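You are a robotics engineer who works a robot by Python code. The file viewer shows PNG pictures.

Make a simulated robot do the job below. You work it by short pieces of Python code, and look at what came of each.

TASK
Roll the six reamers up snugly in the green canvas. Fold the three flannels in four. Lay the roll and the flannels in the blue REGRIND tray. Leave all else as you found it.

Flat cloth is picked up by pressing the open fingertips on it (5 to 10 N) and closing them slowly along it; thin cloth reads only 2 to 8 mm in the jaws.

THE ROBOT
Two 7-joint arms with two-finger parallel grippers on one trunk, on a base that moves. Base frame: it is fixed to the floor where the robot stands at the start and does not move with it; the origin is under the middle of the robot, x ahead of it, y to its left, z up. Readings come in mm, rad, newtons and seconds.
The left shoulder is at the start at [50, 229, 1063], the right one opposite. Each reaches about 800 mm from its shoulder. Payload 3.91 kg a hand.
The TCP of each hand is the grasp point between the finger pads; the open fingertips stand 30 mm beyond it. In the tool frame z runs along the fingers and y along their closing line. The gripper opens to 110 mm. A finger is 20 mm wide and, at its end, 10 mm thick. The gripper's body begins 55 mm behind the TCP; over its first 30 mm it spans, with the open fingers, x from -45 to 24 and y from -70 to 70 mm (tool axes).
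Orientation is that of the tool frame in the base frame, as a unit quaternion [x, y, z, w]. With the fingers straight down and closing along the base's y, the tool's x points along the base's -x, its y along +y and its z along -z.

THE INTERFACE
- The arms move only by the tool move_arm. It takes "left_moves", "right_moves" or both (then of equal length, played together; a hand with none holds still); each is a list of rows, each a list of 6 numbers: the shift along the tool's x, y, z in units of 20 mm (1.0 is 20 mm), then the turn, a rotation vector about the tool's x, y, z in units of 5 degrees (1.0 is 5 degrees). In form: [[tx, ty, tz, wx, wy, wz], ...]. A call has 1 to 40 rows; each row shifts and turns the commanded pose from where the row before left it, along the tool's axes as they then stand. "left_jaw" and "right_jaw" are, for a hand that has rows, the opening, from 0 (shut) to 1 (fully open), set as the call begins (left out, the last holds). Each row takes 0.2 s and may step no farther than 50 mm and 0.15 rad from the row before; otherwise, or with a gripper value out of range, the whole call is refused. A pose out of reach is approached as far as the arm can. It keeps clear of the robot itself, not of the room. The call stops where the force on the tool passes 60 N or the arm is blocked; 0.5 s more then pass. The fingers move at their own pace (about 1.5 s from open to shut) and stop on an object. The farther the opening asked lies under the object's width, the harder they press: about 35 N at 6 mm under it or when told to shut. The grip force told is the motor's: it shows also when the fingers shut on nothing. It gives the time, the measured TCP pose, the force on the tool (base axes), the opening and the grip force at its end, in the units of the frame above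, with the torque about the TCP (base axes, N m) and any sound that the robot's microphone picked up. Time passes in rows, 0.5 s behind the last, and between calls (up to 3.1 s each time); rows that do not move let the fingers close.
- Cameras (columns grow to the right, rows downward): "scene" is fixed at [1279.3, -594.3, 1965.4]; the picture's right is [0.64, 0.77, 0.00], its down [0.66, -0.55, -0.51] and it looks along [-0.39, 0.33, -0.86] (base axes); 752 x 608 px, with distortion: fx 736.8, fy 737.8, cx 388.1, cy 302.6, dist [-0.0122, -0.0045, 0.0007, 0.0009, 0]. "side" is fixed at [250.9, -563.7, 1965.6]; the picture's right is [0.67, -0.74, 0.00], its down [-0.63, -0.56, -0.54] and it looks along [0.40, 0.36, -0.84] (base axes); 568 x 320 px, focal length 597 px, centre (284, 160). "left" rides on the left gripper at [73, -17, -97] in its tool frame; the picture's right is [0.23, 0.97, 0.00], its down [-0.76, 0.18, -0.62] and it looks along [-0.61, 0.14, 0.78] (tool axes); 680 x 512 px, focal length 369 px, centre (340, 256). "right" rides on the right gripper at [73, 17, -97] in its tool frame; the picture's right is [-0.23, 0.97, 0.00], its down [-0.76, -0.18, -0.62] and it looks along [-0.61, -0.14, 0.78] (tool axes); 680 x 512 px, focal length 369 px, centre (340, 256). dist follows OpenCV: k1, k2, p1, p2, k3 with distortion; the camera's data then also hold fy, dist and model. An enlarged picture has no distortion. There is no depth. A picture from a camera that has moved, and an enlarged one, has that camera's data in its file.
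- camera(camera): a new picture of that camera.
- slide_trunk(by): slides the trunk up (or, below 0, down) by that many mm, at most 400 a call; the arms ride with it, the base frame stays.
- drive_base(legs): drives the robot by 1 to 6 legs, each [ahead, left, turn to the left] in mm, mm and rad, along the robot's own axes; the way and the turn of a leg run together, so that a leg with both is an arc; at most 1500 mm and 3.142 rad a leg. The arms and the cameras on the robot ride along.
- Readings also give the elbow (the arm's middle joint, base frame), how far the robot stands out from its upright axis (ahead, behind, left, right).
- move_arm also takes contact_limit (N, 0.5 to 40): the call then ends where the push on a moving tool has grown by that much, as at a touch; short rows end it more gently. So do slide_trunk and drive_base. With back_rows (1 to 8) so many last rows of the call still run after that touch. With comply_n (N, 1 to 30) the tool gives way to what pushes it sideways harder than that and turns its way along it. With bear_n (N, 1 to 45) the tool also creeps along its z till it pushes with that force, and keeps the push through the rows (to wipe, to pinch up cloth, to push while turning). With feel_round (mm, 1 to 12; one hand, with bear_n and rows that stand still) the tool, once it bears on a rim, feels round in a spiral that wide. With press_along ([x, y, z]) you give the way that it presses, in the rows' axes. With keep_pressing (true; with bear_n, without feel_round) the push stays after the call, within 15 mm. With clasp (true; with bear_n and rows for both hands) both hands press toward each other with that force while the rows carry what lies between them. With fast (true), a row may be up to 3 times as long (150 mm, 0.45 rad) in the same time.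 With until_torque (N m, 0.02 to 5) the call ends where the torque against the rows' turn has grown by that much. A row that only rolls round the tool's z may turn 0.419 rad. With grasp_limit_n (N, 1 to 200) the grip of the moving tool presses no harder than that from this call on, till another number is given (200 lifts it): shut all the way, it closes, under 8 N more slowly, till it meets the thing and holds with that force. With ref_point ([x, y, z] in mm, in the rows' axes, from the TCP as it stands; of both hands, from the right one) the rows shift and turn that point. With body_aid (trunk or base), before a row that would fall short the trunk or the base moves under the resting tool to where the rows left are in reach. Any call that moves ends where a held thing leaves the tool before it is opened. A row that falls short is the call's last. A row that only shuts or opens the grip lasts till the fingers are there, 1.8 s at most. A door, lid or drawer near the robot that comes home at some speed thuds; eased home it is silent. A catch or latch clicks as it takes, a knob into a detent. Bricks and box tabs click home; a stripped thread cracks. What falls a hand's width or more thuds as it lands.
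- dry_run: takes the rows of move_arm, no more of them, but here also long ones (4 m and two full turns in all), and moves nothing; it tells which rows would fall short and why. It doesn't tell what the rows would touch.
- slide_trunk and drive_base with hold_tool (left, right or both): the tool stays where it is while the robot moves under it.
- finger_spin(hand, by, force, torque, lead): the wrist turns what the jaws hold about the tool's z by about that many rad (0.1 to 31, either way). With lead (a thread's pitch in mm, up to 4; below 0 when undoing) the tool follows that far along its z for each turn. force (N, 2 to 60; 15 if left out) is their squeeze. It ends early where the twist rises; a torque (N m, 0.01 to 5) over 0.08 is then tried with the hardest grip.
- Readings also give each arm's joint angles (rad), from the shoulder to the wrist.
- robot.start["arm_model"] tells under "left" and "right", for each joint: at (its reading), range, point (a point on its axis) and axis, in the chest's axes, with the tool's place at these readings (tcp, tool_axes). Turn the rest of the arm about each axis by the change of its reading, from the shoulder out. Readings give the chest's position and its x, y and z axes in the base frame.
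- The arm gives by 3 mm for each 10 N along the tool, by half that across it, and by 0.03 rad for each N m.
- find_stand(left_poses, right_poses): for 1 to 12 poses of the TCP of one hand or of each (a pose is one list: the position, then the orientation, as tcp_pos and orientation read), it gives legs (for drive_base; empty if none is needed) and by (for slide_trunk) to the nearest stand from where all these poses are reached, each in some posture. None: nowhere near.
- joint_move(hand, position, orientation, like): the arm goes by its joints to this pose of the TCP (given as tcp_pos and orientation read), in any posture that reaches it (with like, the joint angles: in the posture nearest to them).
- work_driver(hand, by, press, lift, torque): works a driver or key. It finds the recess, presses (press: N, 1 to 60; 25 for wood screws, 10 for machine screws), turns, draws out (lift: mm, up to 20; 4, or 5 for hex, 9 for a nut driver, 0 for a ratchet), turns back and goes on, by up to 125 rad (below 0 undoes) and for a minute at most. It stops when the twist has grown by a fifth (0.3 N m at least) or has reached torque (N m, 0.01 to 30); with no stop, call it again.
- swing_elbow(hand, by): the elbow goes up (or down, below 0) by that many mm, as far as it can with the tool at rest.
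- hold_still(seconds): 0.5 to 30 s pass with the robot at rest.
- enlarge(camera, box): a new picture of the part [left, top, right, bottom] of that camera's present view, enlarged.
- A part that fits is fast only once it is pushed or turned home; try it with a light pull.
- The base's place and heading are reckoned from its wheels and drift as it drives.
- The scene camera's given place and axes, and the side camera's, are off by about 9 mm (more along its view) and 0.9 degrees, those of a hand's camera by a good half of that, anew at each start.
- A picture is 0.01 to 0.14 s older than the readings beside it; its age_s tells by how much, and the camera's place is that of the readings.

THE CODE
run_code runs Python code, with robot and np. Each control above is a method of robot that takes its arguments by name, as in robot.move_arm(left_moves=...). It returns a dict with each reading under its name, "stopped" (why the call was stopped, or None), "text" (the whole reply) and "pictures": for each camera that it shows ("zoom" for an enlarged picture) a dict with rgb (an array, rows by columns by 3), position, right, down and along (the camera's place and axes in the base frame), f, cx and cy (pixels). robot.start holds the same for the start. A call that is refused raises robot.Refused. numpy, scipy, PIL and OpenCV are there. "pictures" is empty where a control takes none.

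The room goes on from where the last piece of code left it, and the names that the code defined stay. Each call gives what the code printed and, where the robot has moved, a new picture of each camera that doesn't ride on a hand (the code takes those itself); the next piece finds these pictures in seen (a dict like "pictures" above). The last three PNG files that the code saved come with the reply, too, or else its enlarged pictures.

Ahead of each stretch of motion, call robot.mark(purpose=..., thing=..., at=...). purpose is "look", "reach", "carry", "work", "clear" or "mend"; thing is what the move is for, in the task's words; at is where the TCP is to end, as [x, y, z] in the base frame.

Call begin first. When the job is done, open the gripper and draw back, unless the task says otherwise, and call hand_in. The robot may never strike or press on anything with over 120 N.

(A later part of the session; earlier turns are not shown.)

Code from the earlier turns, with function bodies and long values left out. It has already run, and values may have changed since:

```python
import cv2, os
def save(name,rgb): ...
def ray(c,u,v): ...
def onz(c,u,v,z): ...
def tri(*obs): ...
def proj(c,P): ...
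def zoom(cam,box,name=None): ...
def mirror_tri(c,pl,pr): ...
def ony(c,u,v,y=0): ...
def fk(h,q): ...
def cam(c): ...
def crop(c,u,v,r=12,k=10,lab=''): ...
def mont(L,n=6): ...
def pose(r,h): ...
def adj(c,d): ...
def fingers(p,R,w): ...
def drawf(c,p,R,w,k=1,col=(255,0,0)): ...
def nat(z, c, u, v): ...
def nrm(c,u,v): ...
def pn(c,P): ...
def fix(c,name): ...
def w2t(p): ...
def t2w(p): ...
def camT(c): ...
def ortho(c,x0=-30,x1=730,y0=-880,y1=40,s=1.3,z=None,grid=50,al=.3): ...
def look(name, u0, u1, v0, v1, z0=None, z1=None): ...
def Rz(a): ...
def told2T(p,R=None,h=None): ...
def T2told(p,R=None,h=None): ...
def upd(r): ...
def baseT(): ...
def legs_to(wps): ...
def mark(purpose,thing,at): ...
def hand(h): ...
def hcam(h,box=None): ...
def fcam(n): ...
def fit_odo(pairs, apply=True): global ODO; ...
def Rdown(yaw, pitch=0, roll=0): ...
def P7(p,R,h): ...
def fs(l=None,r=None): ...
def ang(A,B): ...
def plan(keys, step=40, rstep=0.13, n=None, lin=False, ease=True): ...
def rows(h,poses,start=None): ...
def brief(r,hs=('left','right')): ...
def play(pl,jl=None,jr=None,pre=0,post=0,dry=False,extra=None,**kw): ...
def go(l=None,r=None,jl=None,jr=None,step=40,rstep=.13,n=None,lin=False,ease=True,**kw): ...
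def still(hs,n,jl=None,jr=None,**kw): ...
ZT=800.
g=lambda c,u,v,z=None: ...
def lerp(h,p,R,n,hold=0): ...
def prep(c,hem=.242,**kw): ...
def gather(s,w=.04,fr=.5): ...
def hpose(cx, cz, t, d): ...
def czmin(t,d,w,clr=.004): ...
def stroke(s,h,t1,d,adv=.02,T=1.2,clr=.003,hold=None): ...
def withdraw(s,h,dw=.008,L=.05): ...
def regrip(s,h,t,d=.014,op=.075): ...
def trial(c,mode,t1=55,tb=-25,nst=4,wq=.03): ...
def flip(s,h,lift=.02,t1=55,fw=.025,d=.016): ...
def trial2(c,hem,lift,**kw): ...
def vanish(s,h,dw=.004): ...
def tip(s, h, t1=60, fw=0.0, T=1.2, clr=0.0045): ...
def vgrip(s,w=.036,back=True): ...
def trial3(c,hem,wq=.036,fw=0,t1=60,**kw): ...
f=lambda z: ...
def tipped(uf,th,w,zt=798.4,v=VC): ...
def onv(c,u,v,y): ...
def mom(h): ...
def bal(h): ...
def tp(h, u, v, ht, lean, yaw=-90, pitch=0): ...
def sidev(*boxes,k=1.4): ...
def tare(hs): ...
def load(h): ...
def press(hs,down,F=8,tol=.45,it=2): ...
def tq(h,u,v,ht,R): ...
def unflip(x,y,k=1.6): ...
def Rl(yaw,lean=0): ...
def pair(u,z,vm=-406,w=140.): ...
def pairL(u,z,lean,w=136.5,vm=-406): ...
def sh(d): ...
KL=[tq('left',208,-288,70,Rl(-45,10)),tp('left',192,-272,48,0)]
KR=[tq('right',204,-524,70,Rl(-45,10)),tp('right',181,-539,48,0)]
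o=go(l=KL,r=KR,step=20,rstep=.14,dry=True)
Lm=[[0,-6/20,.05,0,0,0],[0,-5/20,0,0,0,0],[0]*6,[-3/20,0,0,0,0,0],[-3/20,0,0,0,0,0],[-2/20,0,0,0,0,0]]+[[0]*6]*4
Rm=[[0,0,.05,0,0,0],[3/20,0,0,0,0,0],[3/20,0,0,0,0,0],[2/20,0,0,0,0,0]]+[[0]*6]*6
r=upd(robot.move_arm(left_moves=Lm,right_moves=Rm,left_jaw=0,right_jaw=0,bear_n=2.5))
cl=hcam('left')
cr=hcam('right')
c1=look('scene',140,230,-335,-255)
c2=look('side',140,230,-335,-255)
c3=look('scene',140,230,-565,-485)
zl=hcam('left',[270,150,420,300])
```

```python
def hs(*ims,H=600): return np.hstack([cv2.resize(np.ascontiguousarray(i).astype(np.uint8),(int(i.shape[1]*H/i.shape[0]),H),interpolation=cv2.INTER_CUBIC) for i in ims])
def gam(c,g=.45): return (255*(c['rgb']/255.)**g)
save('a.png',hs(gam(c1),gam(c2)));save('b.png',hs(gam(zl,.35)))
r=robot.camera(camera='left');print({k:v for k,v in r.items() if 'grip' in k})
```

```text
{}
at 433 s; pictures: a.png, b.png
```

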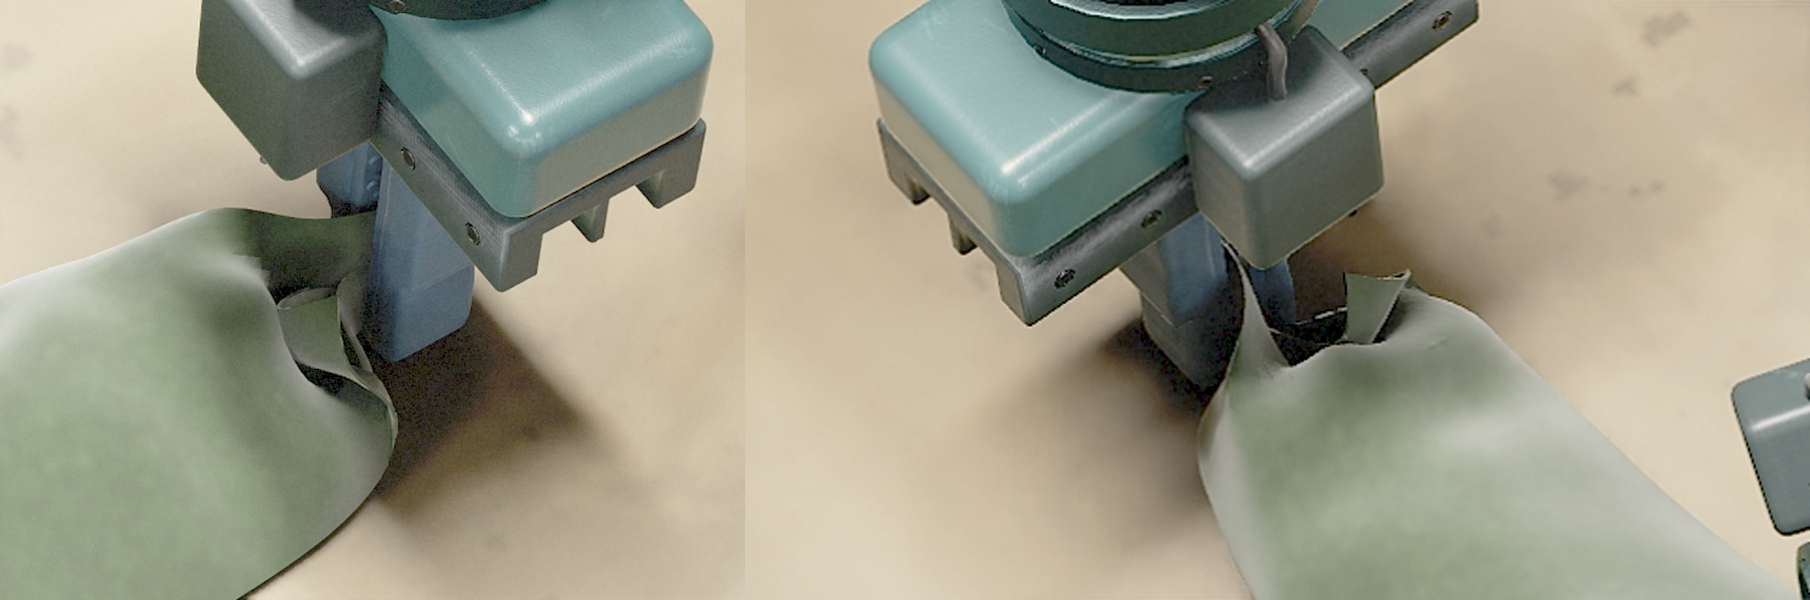

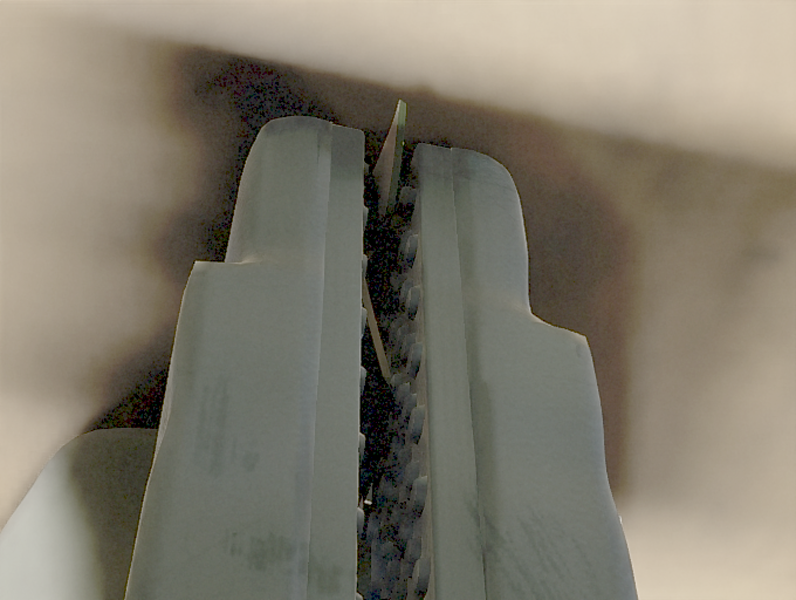

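```python
mark('mend','roll',tp('left',186,-291,1,0)[0])
mv=[[0,2/20,-2.5/20,0,0,0],[0,2/20,0,0,0,0],[0,2/20,0,0,0,0]]+[[0]*6]*2+[[-5/20,0,0,0,0,0],[-6/20,0,0,0,0,0]]
r=upd(robot.move_arm(left_moves=mv,left_jaw=96/110));brief(r)
c1=look('scene',140,230,-335,-255);c2=look('side',140,230,-335,-255);cl=hcam('left')
save('a.png',hs(gam(c1),gam(c2)));save('b.png',hs(gam(cl,.6),f({'rgb':ortho(cl,120,250,-360,-240,4,ZT+9,10,.12)})))
```

```text
left [ 184.7 -290.2  829.4] z [-0.0, 0.0, -1.0] F [ 0.4 -0.1  0.3] w 95.7 g 0.0
right [ 179.8 -530.1  831.6] z [0.0, -0.0, -1.0] F [0.4 0.7 2.9] w 10.2 g 32.7
t 434.4 ["left joints allow a turn about the tool's z of: [2.618, -3.491]", 'stops so far: 1']
at 435 s; pictures: scene, side, a.png, b.png
```

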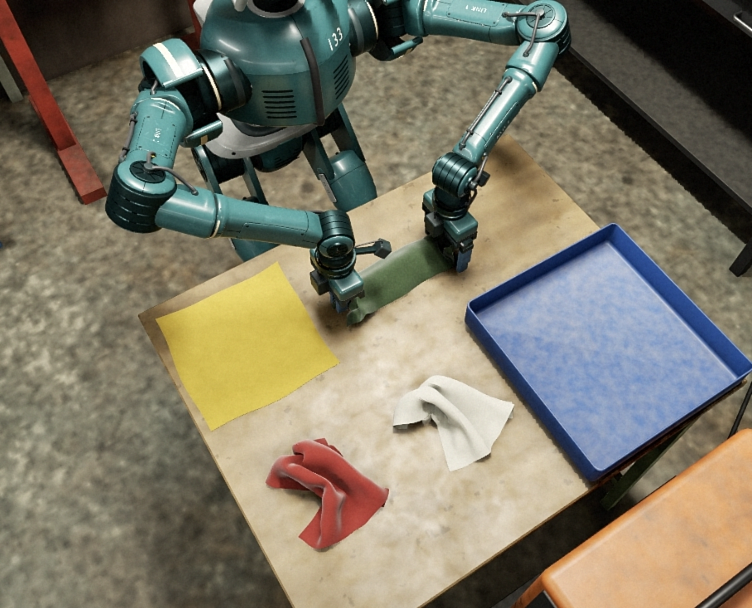

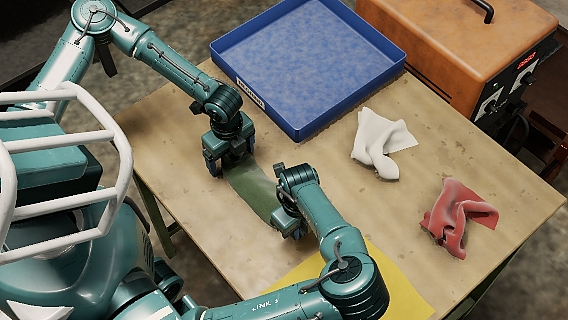

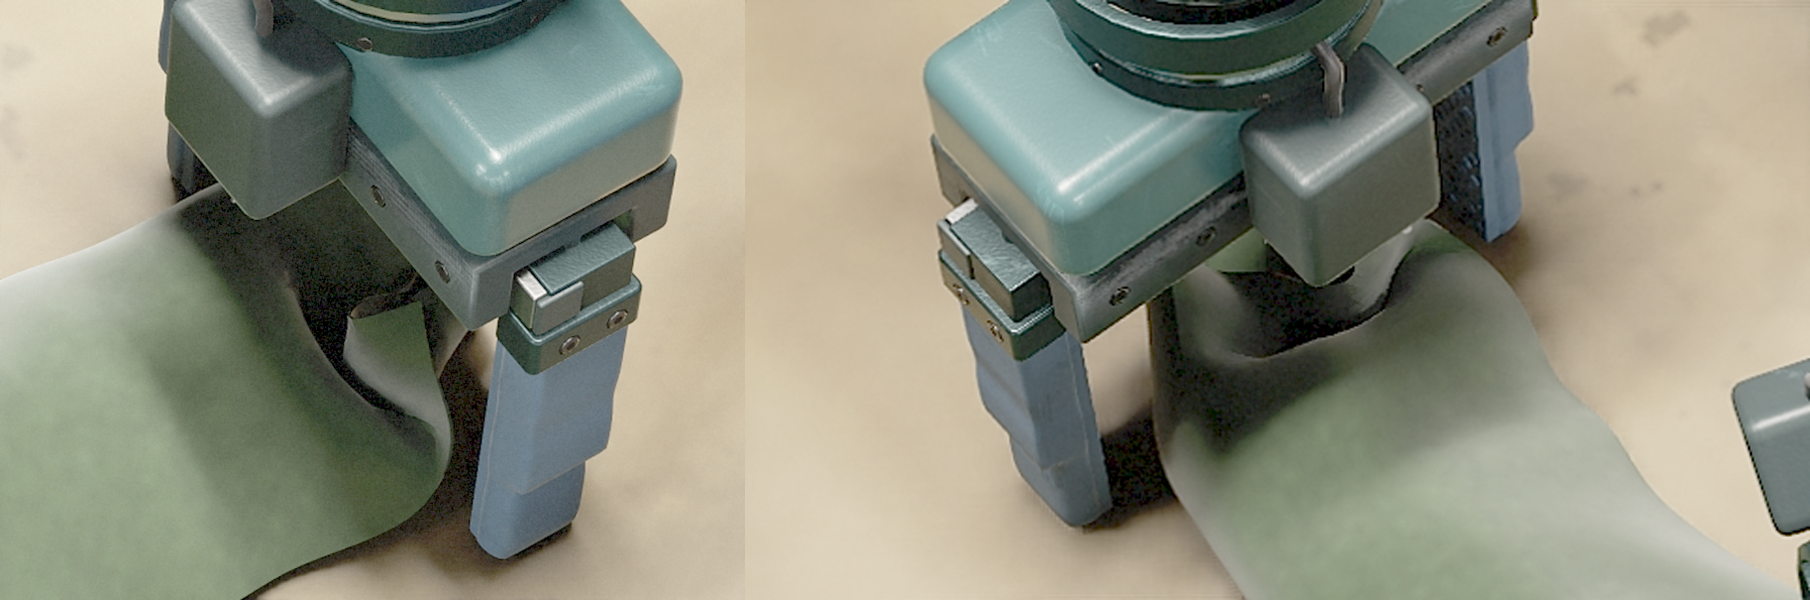

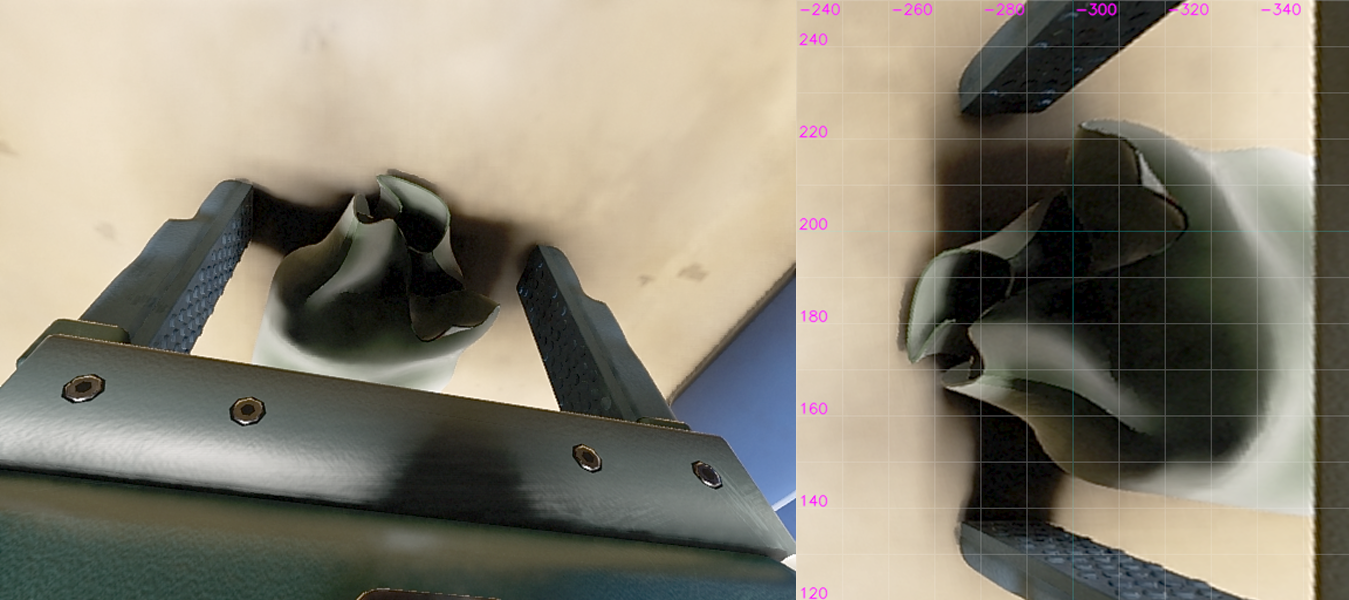

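```python
mark('work','roll',tp('left',185,-289,0,0)[0])
r=upd(robot.move_arm(left_moves=[[1/20,0,1.3/20,0,0,0]]+[[0]*6]*10,left_jaw=0));brief(r)
c1=look('scene',140,230,-335,-255);c2=look('side',140,230,-335,-255);cl=hcam('left',[240,110,460,330])
save('a.png',hs(gam(c1),gam(c2)));save('b.png',hs(gam(cl,.45)))
```

```text
left [ 184.6 -289.5  828.3] z [0.0, 0.0, -1.0] F [ 0.8 -0.5  0.4] w 3.9 g 35.2
right [ 179.8 -530.1  831.6] z [0.0, -0.0, -1.0] F [0.2 0.9 3.2] w 10.2 g 33.0
t 437.4 ["left joints allow a turn about the tool's z of: [2.618, -3.491]", 'stops so far: 1']
at 438 s; pictures: scene, side, a.png, b.png
```

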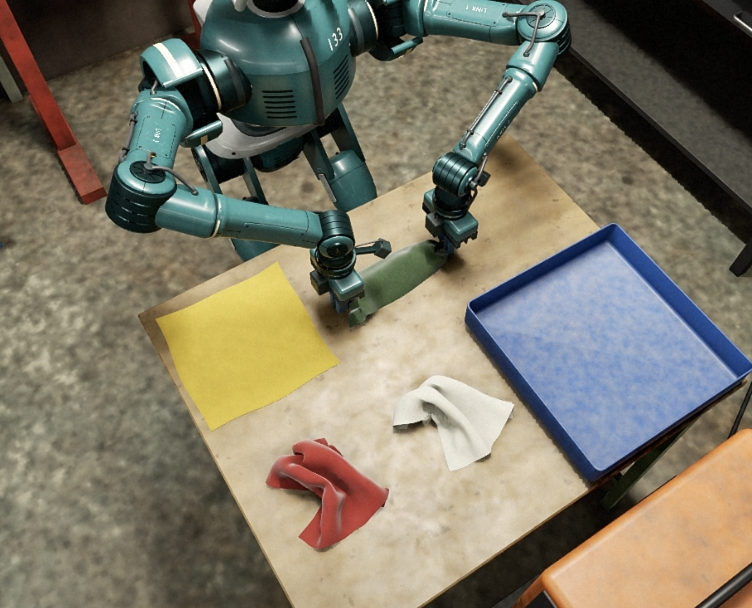

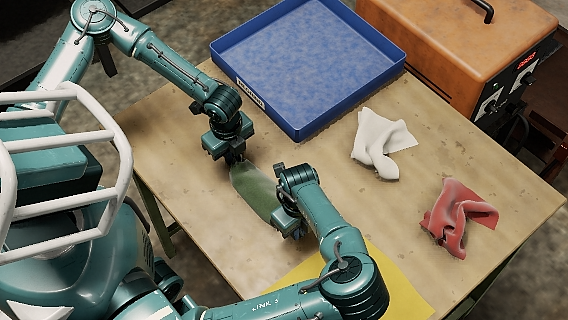

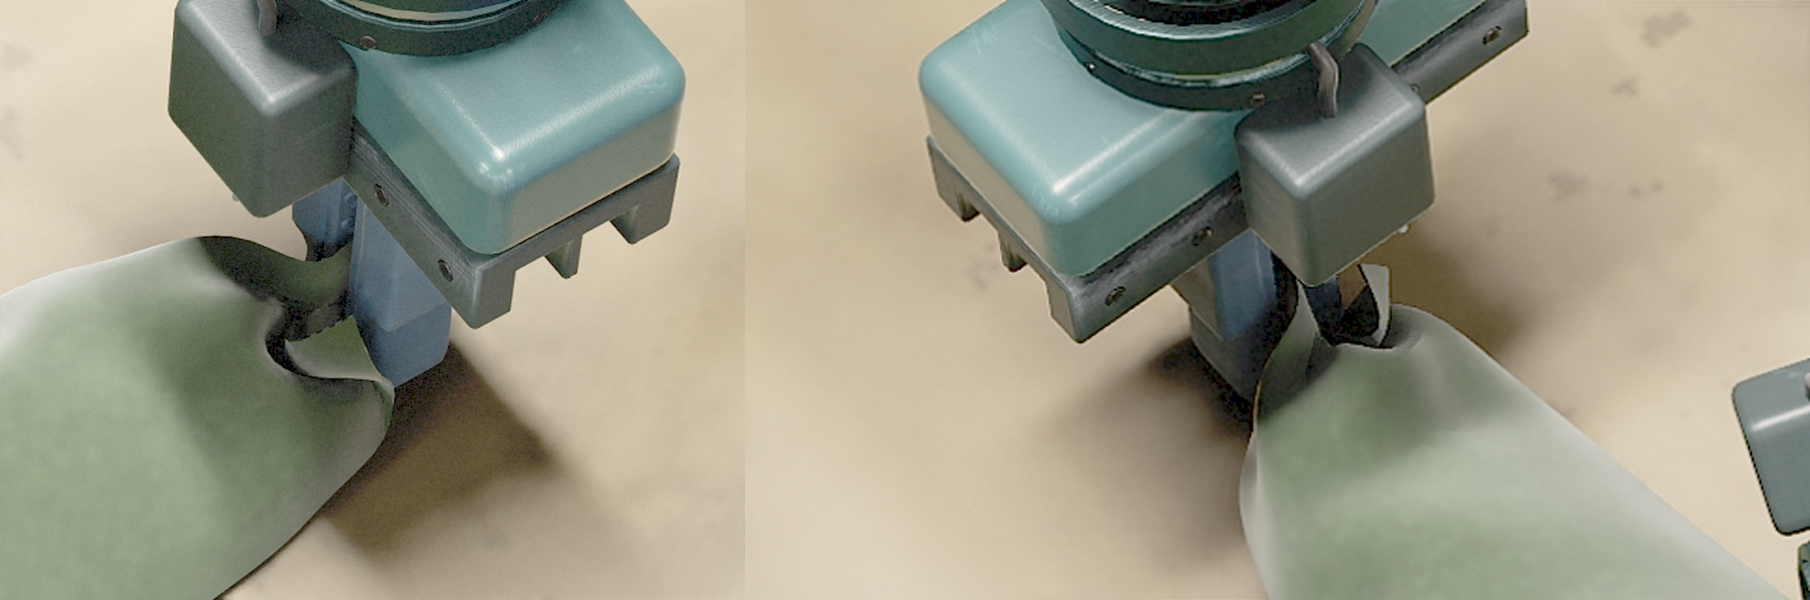

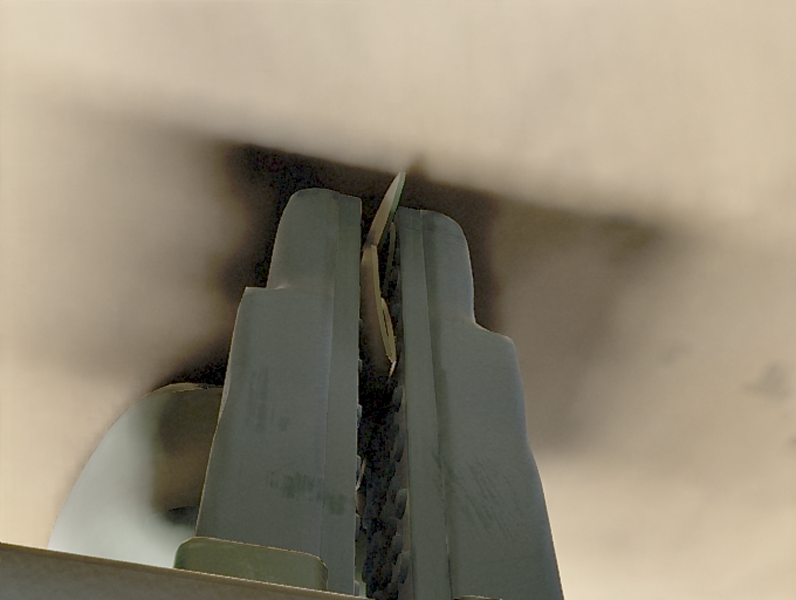

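```python
mark('carry','roll',tp('right',182,-529,30,0)[0])
go(l=[tp('left',183,-290,28,0)],r=[tp('right',182,-529,28,0)],step=7,post=1)
c2=look('side',120,250,-570,-260);c1=look('scene',120,250,-570,-260)
cr=hcam('right')
save('a.png',hs(gam(c1,.6),gam(c2,.6)));save('b.png',f(cr))
```

```text
left [ 183.3 -290.3  855.6] z [0.0, 0.0, -1.0] F [ 0.4 -2.9 -4.3] w 3.9 g 35.0
right [ 182.4 -528.2  858.6] z [0.0, -0.0, -1.0] F [-0.2  2.7 -3.7] w 10.2 g 32.4
t 440.1 ["left joints allow a turn about the tool's z of: [2.618, -3.491]", "right joints allow a turn about the tool's z of: [3.491, -2.618]", 'stops so far: 1']
at 440 s; pictures: scene, side, a.png, b.png
```

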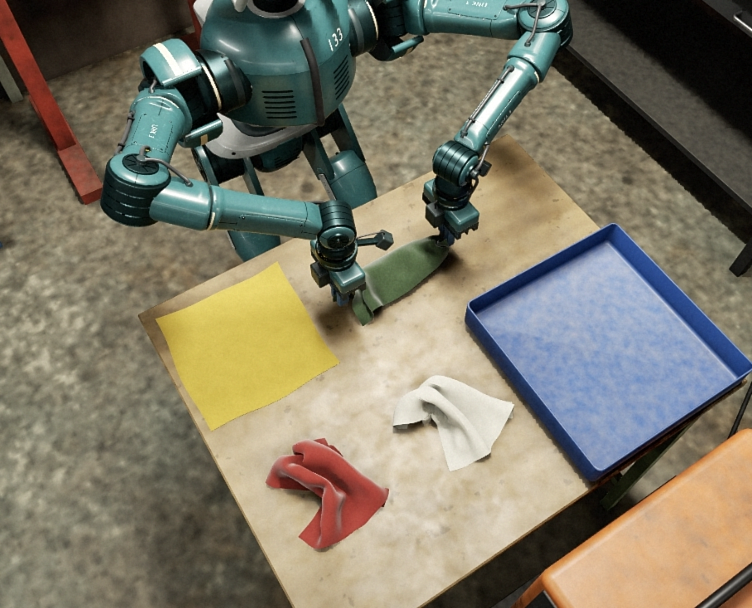

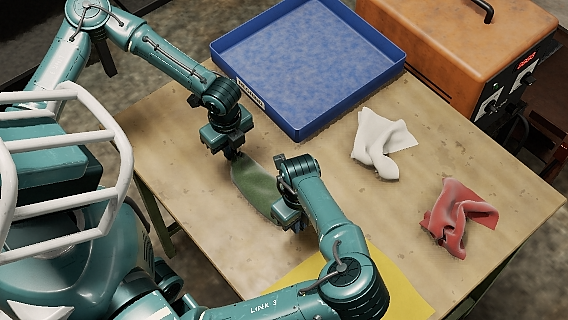

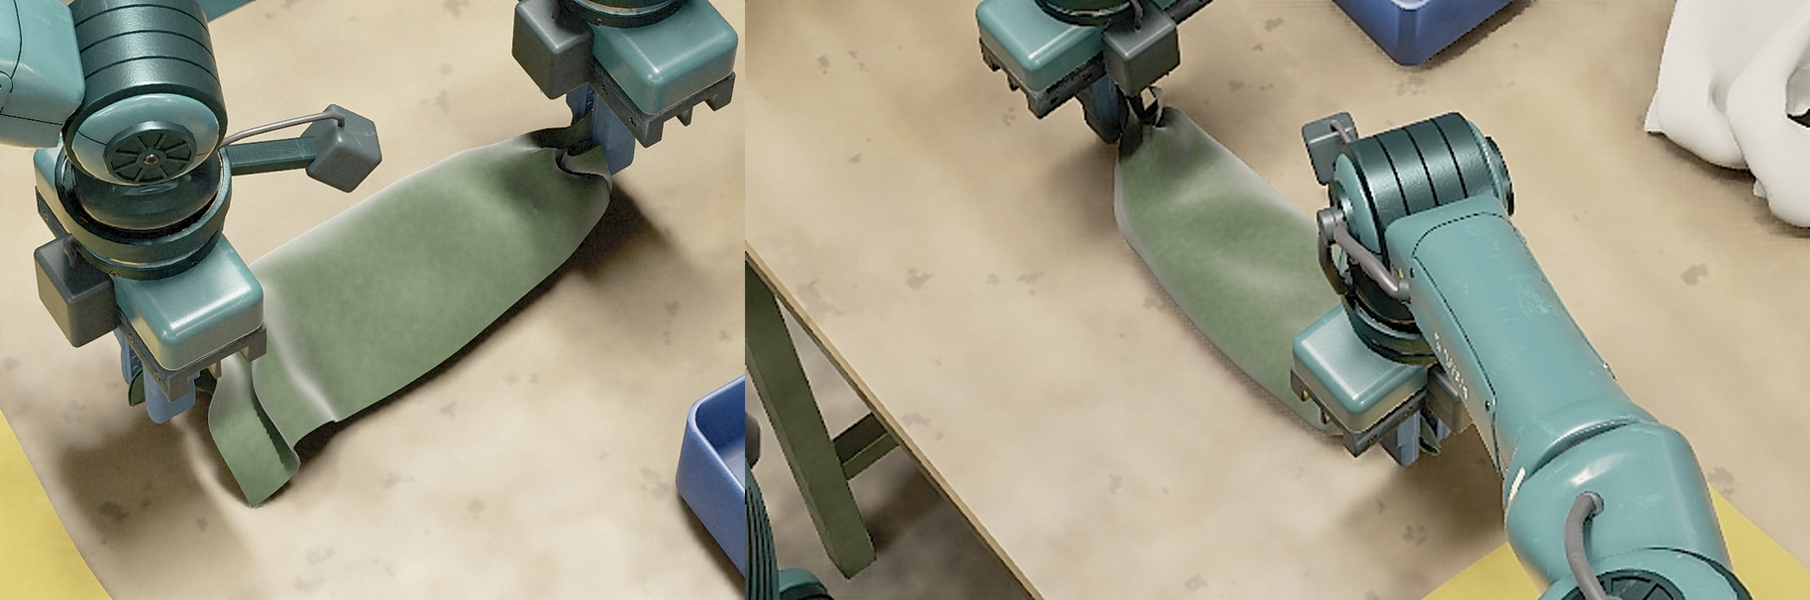

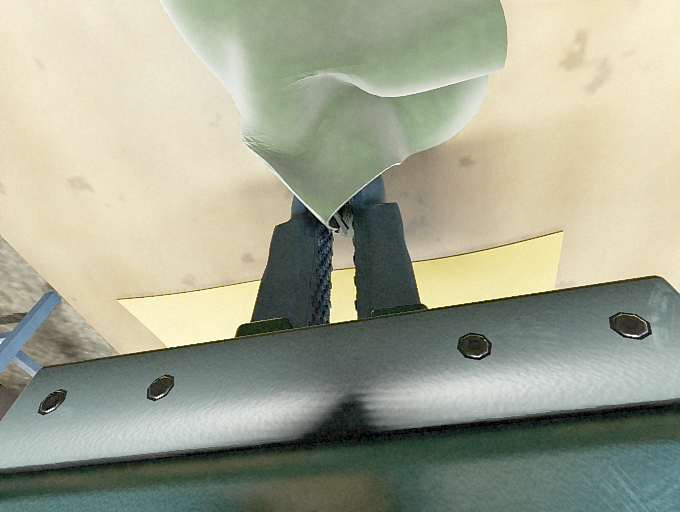

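```python
KL=[tp('left',180,-288,44,0),tp('left',160,-260,48,-6)];KR=[tp('right',179,-528,44,0),tp('right',159,-501,48,-6)]
mark('carry','roll',KR[-1][0])
go(l=KL,r=KR,step=[8,12],post=1)
c2=look('side',100,230,-540,-230);c1=look('scene',100,230,-540,-230)
cr=hcam('right')
save('a.png',hs(gam(c1,.6),gam(c2,.6)));save('b.png',f(cr))
L=[f({'rgb':ortho(c,90,230,-550,-220,2.6,z,10,.12)}) for c,z in((c2,ZT+35),(c1,ZT+35))]
save('c.png',np.vstack(L))
```

```text
left [ 156.7 -260.5  875.6] z [0.1, -0.0, -0.99] F [ 0.8 -3.3 -4. ] w 3.9 g 34.6
right [ 156.1 -502.1  879.9] z [0.1, 0.0, -0.99] F [-0.4  3.2 -3.8] w 10.2 g 32.5
t 442.4 ["left joints allow a turn about the tool's z of: [2.618, -3.316]", "right joints allow a turn about the tool's z of: [3.316, -2.793]", 'stops so far: 1']
at 443 s; pictures: scene, side, a.png, b.png, c.png
```

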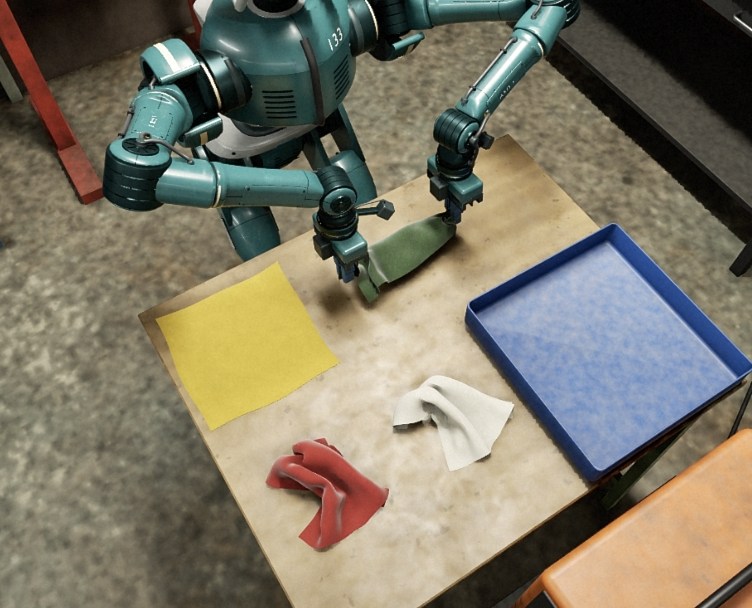

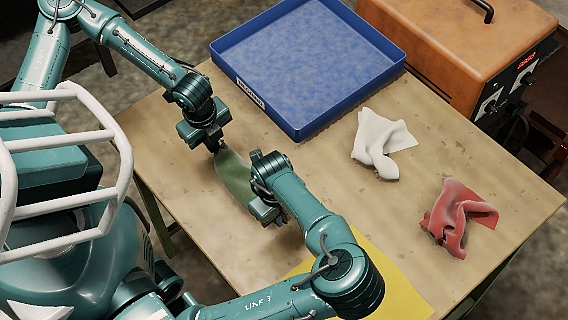

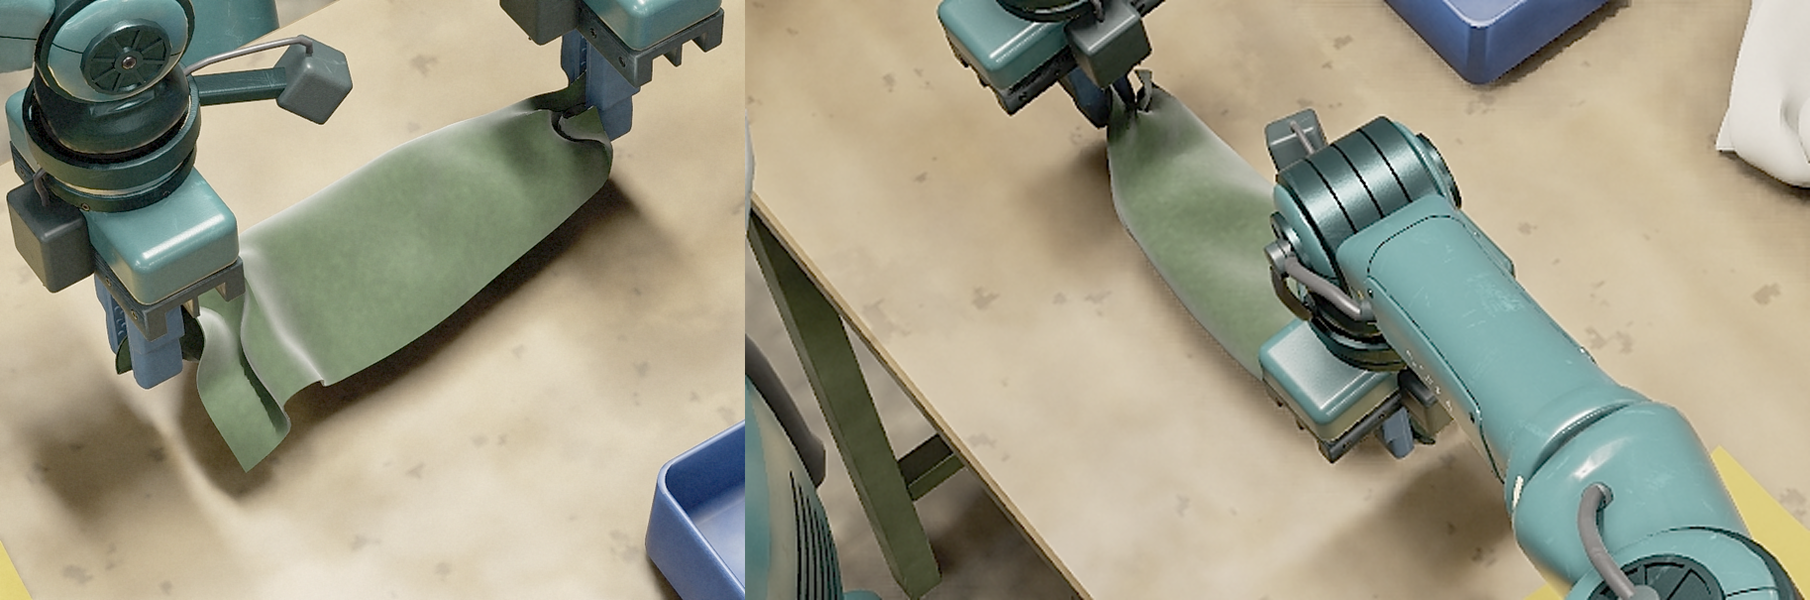

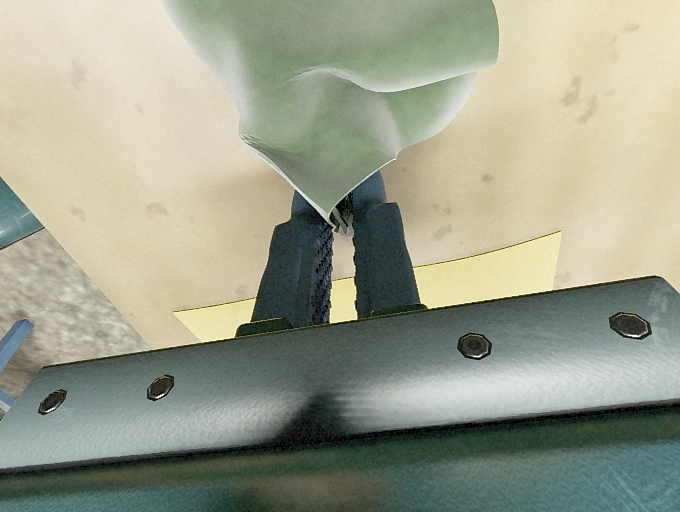

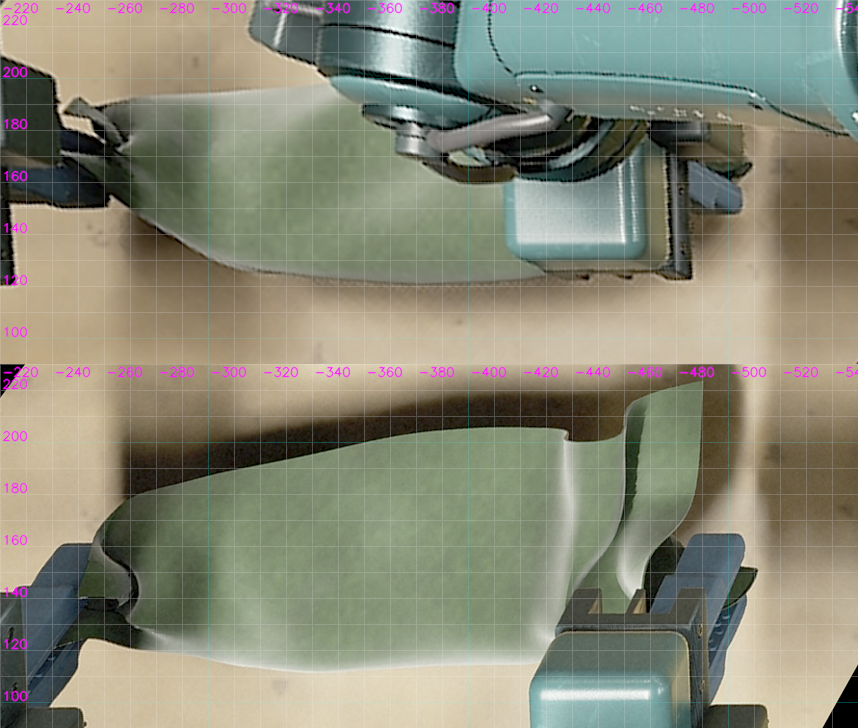

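```python
KL=[tp('left',115,-150,50,-14),tp('left',92,-52,44,-22)];KR=[tp('right',115,-391,50,-14),tp('right',92,-293,44,-22)]
o=go(l=KL+[tp('left',130,-52,18,0),tp('left',220,-52,14,40)],r=KR+[tp('right',130,-293,18,0),tp('right',220,-293,14,40)],step=20,dry=True)
if 'every row' in o['text']:
    mark('carry','roll',KR[-1][0])
    go(l=KL,r=KR,step=18)
    c2=look('side',30,170,-330,-20);c1=look('scene',30,170,-330,-20)
    cr=hcam('right');cl=hcam('left')
    save('a.png',hs(gam(c1,.6),gam(c2,.6)));save('b.png',hs(f(cl),f(cr)))
```

```text
23 rows: right hand would fall short: row 22, 23 (row 22: joint 2 at its end (1 is at the shoulder); short by 19.0 mm and 0.105 rad; no clear posture reaches the last pose from here; it does with the base 71.0 mm ahead and 71.0 to the left; it does with the tool turned by [0.244, -0.401, -0.244] rad about the base axes; with body_aid the robot looks for a place from which the rows are in reach)
at 443 s; pictures: scene, side
```

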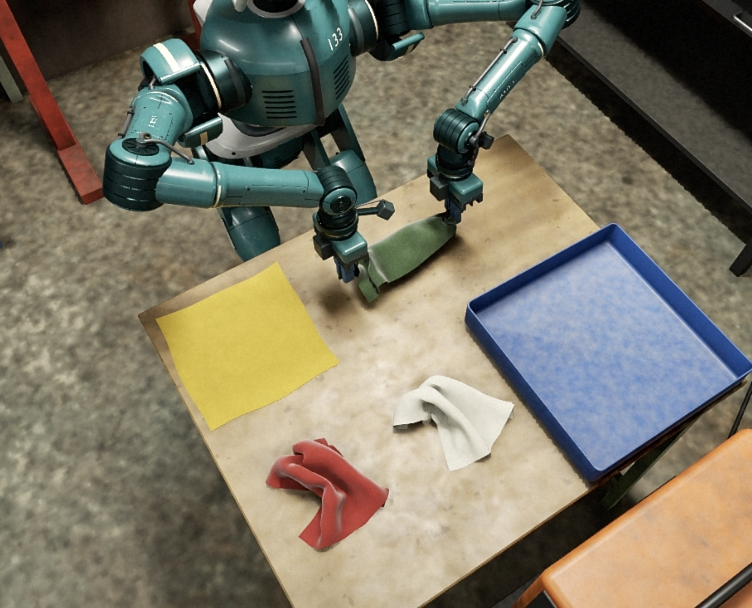

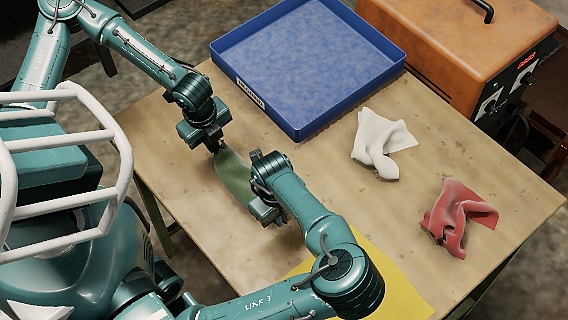

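```python
KL=[tp('left',110,-160,50,-12),tp('left',80,-68,44,-18)];KR=[tp('right',110,-401,50,-12),tp('right',80,-309,44,-18)]
o=go(l=KL+[tp('left',115,-68,18,0),tp('left',205,-68,14,32)],r=KR+[tp('right',115,-309,18,0),tp('right',205,-309,14,32)],step=20,dry=True)
if 'every row' in o['text']:
    mark('carry','roll',KR[-1][0])
    go(l=KL,r=KR,step=18)
    c2=look('side',20,160,-340,-40);c1=look('scene',20,160,-340,-40)
    cr=hcam('right');cl=hcam('left')
    save('a.png',hs(gam(c1,.6),gam(c2,.6)));save('b.png',hs(f(cl),f(cr)))
```

```text
22 rows: every row is in reach
left [ 70.1 -67.4 872.2] z [0.31, -0.0, -0.95] F [ 0.8 -3.7 -4. ] w 3.6 g 35.0
right [  70.9 -307.8  874.9] z [0.31, -0.01, -0.95] F [-0.3  3.2 -3.8] w 10.2 g 32.2
t 446.4 ["left joints allow a turn about the tool's z of: [2.269, -3.665]", "right joints allow a turn about the tool's z of: [2.618, -3.316]", 'stops so far: 1']
at 447 s; pictures: scene, side, a.png, b.png
```

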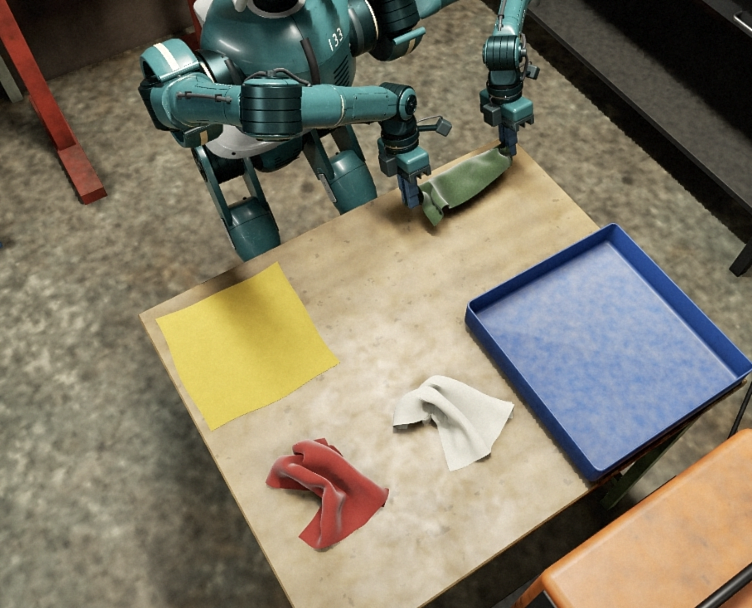

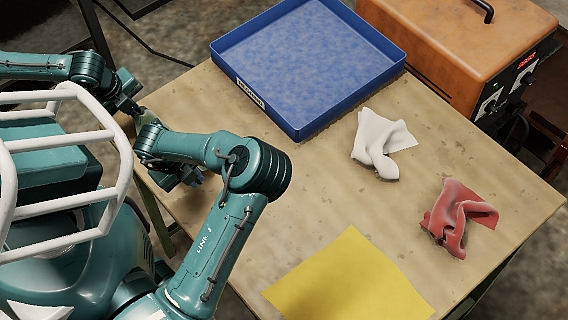

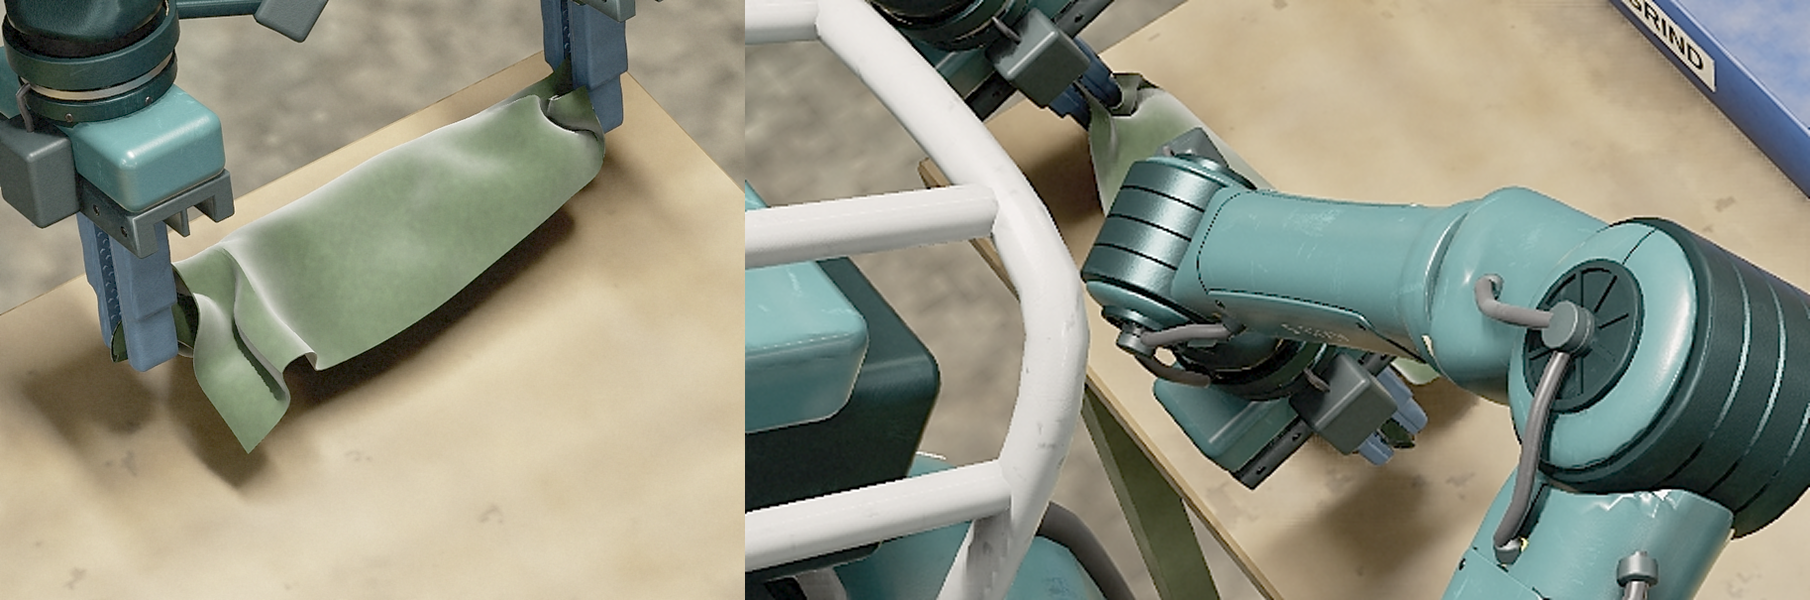

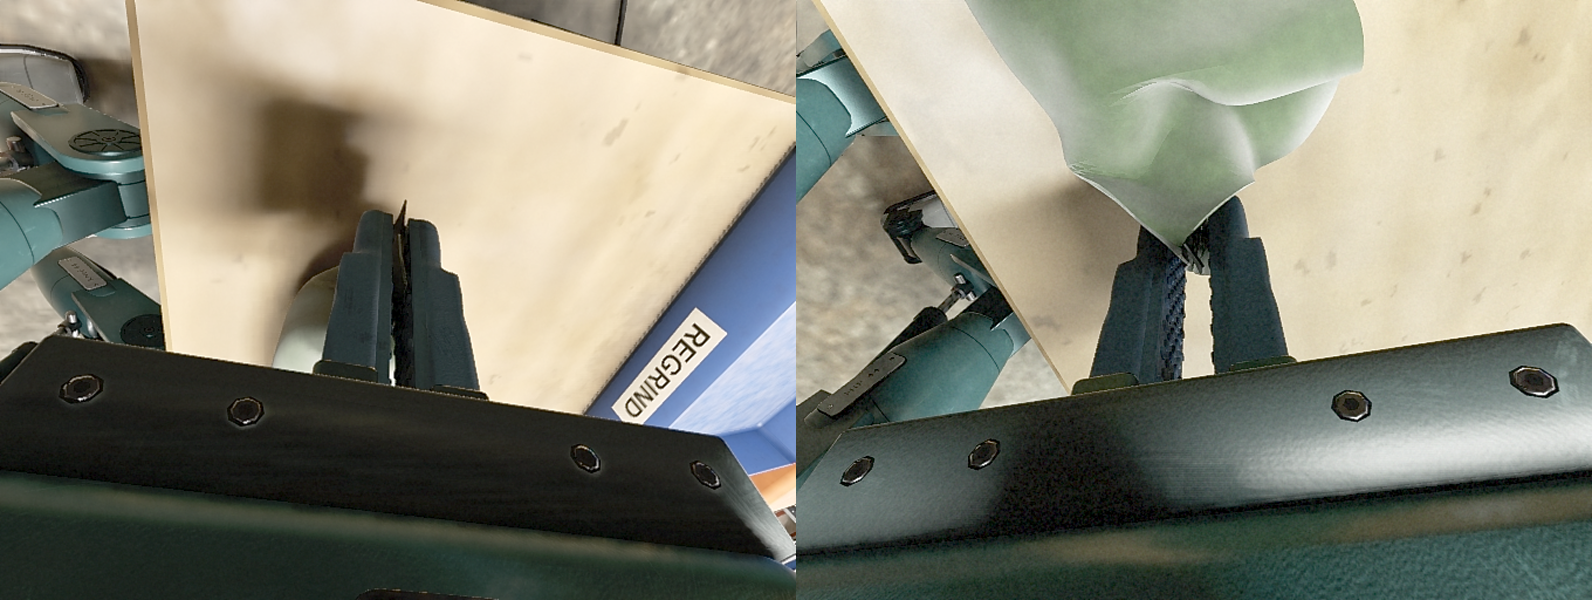

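```python
KL=[tp('left',94,-68,27,-12),tp('left',115,-68,19,-2),tp('left',140,-68,16,8)];KR=[tp('right',94,-309,27,-12),tp('right',115,-309,19,-2),tp('right',140,-309,16,8)]
mark('work','roll',KR[-1][0])
go(l=KL,r=KR,step=10,post=1)
def rollpics(u0,u1,v0=-345,v1=-35,z=15):
    c2=look('side',u0,u1,v0,v1);c1=look('scene',u0,u1,v0,v1)
    cr=hcam('right');cl=hcam('left')
    save('a.png',hs(gam(c1,.6),gam(c2,.6)));save('b.png',hs(f(cl),f(cr)))
    save('c.png',np.vstack([f({'rgb':ortho(c,u0,u1,v0,v1,2.8,ZT+z,10,.12)}) for c in(c2,c1)]))
rollpics(60,200)
```

```text
left [144.  -68.  845.9] z [-0.14, 0.0, -0.99] F [-0.4 -1.1 -0.9] w 3.6 g 34.5
right [ 143.5 -310.   848.6] z [-0.14, 0.0, -0.99] F [-0.9  1.2 -0.9] w 10.2 g 32.3
t 449.7 ["left joints allow a turn about the tool's z of: [2.094, -3.84]", "right joints allow a turn about the tool's z of: [3.491, -2.793]", 'stops so far: 1']
at 450 s; pictures: scene, side, a.png, b.png, c.png
```

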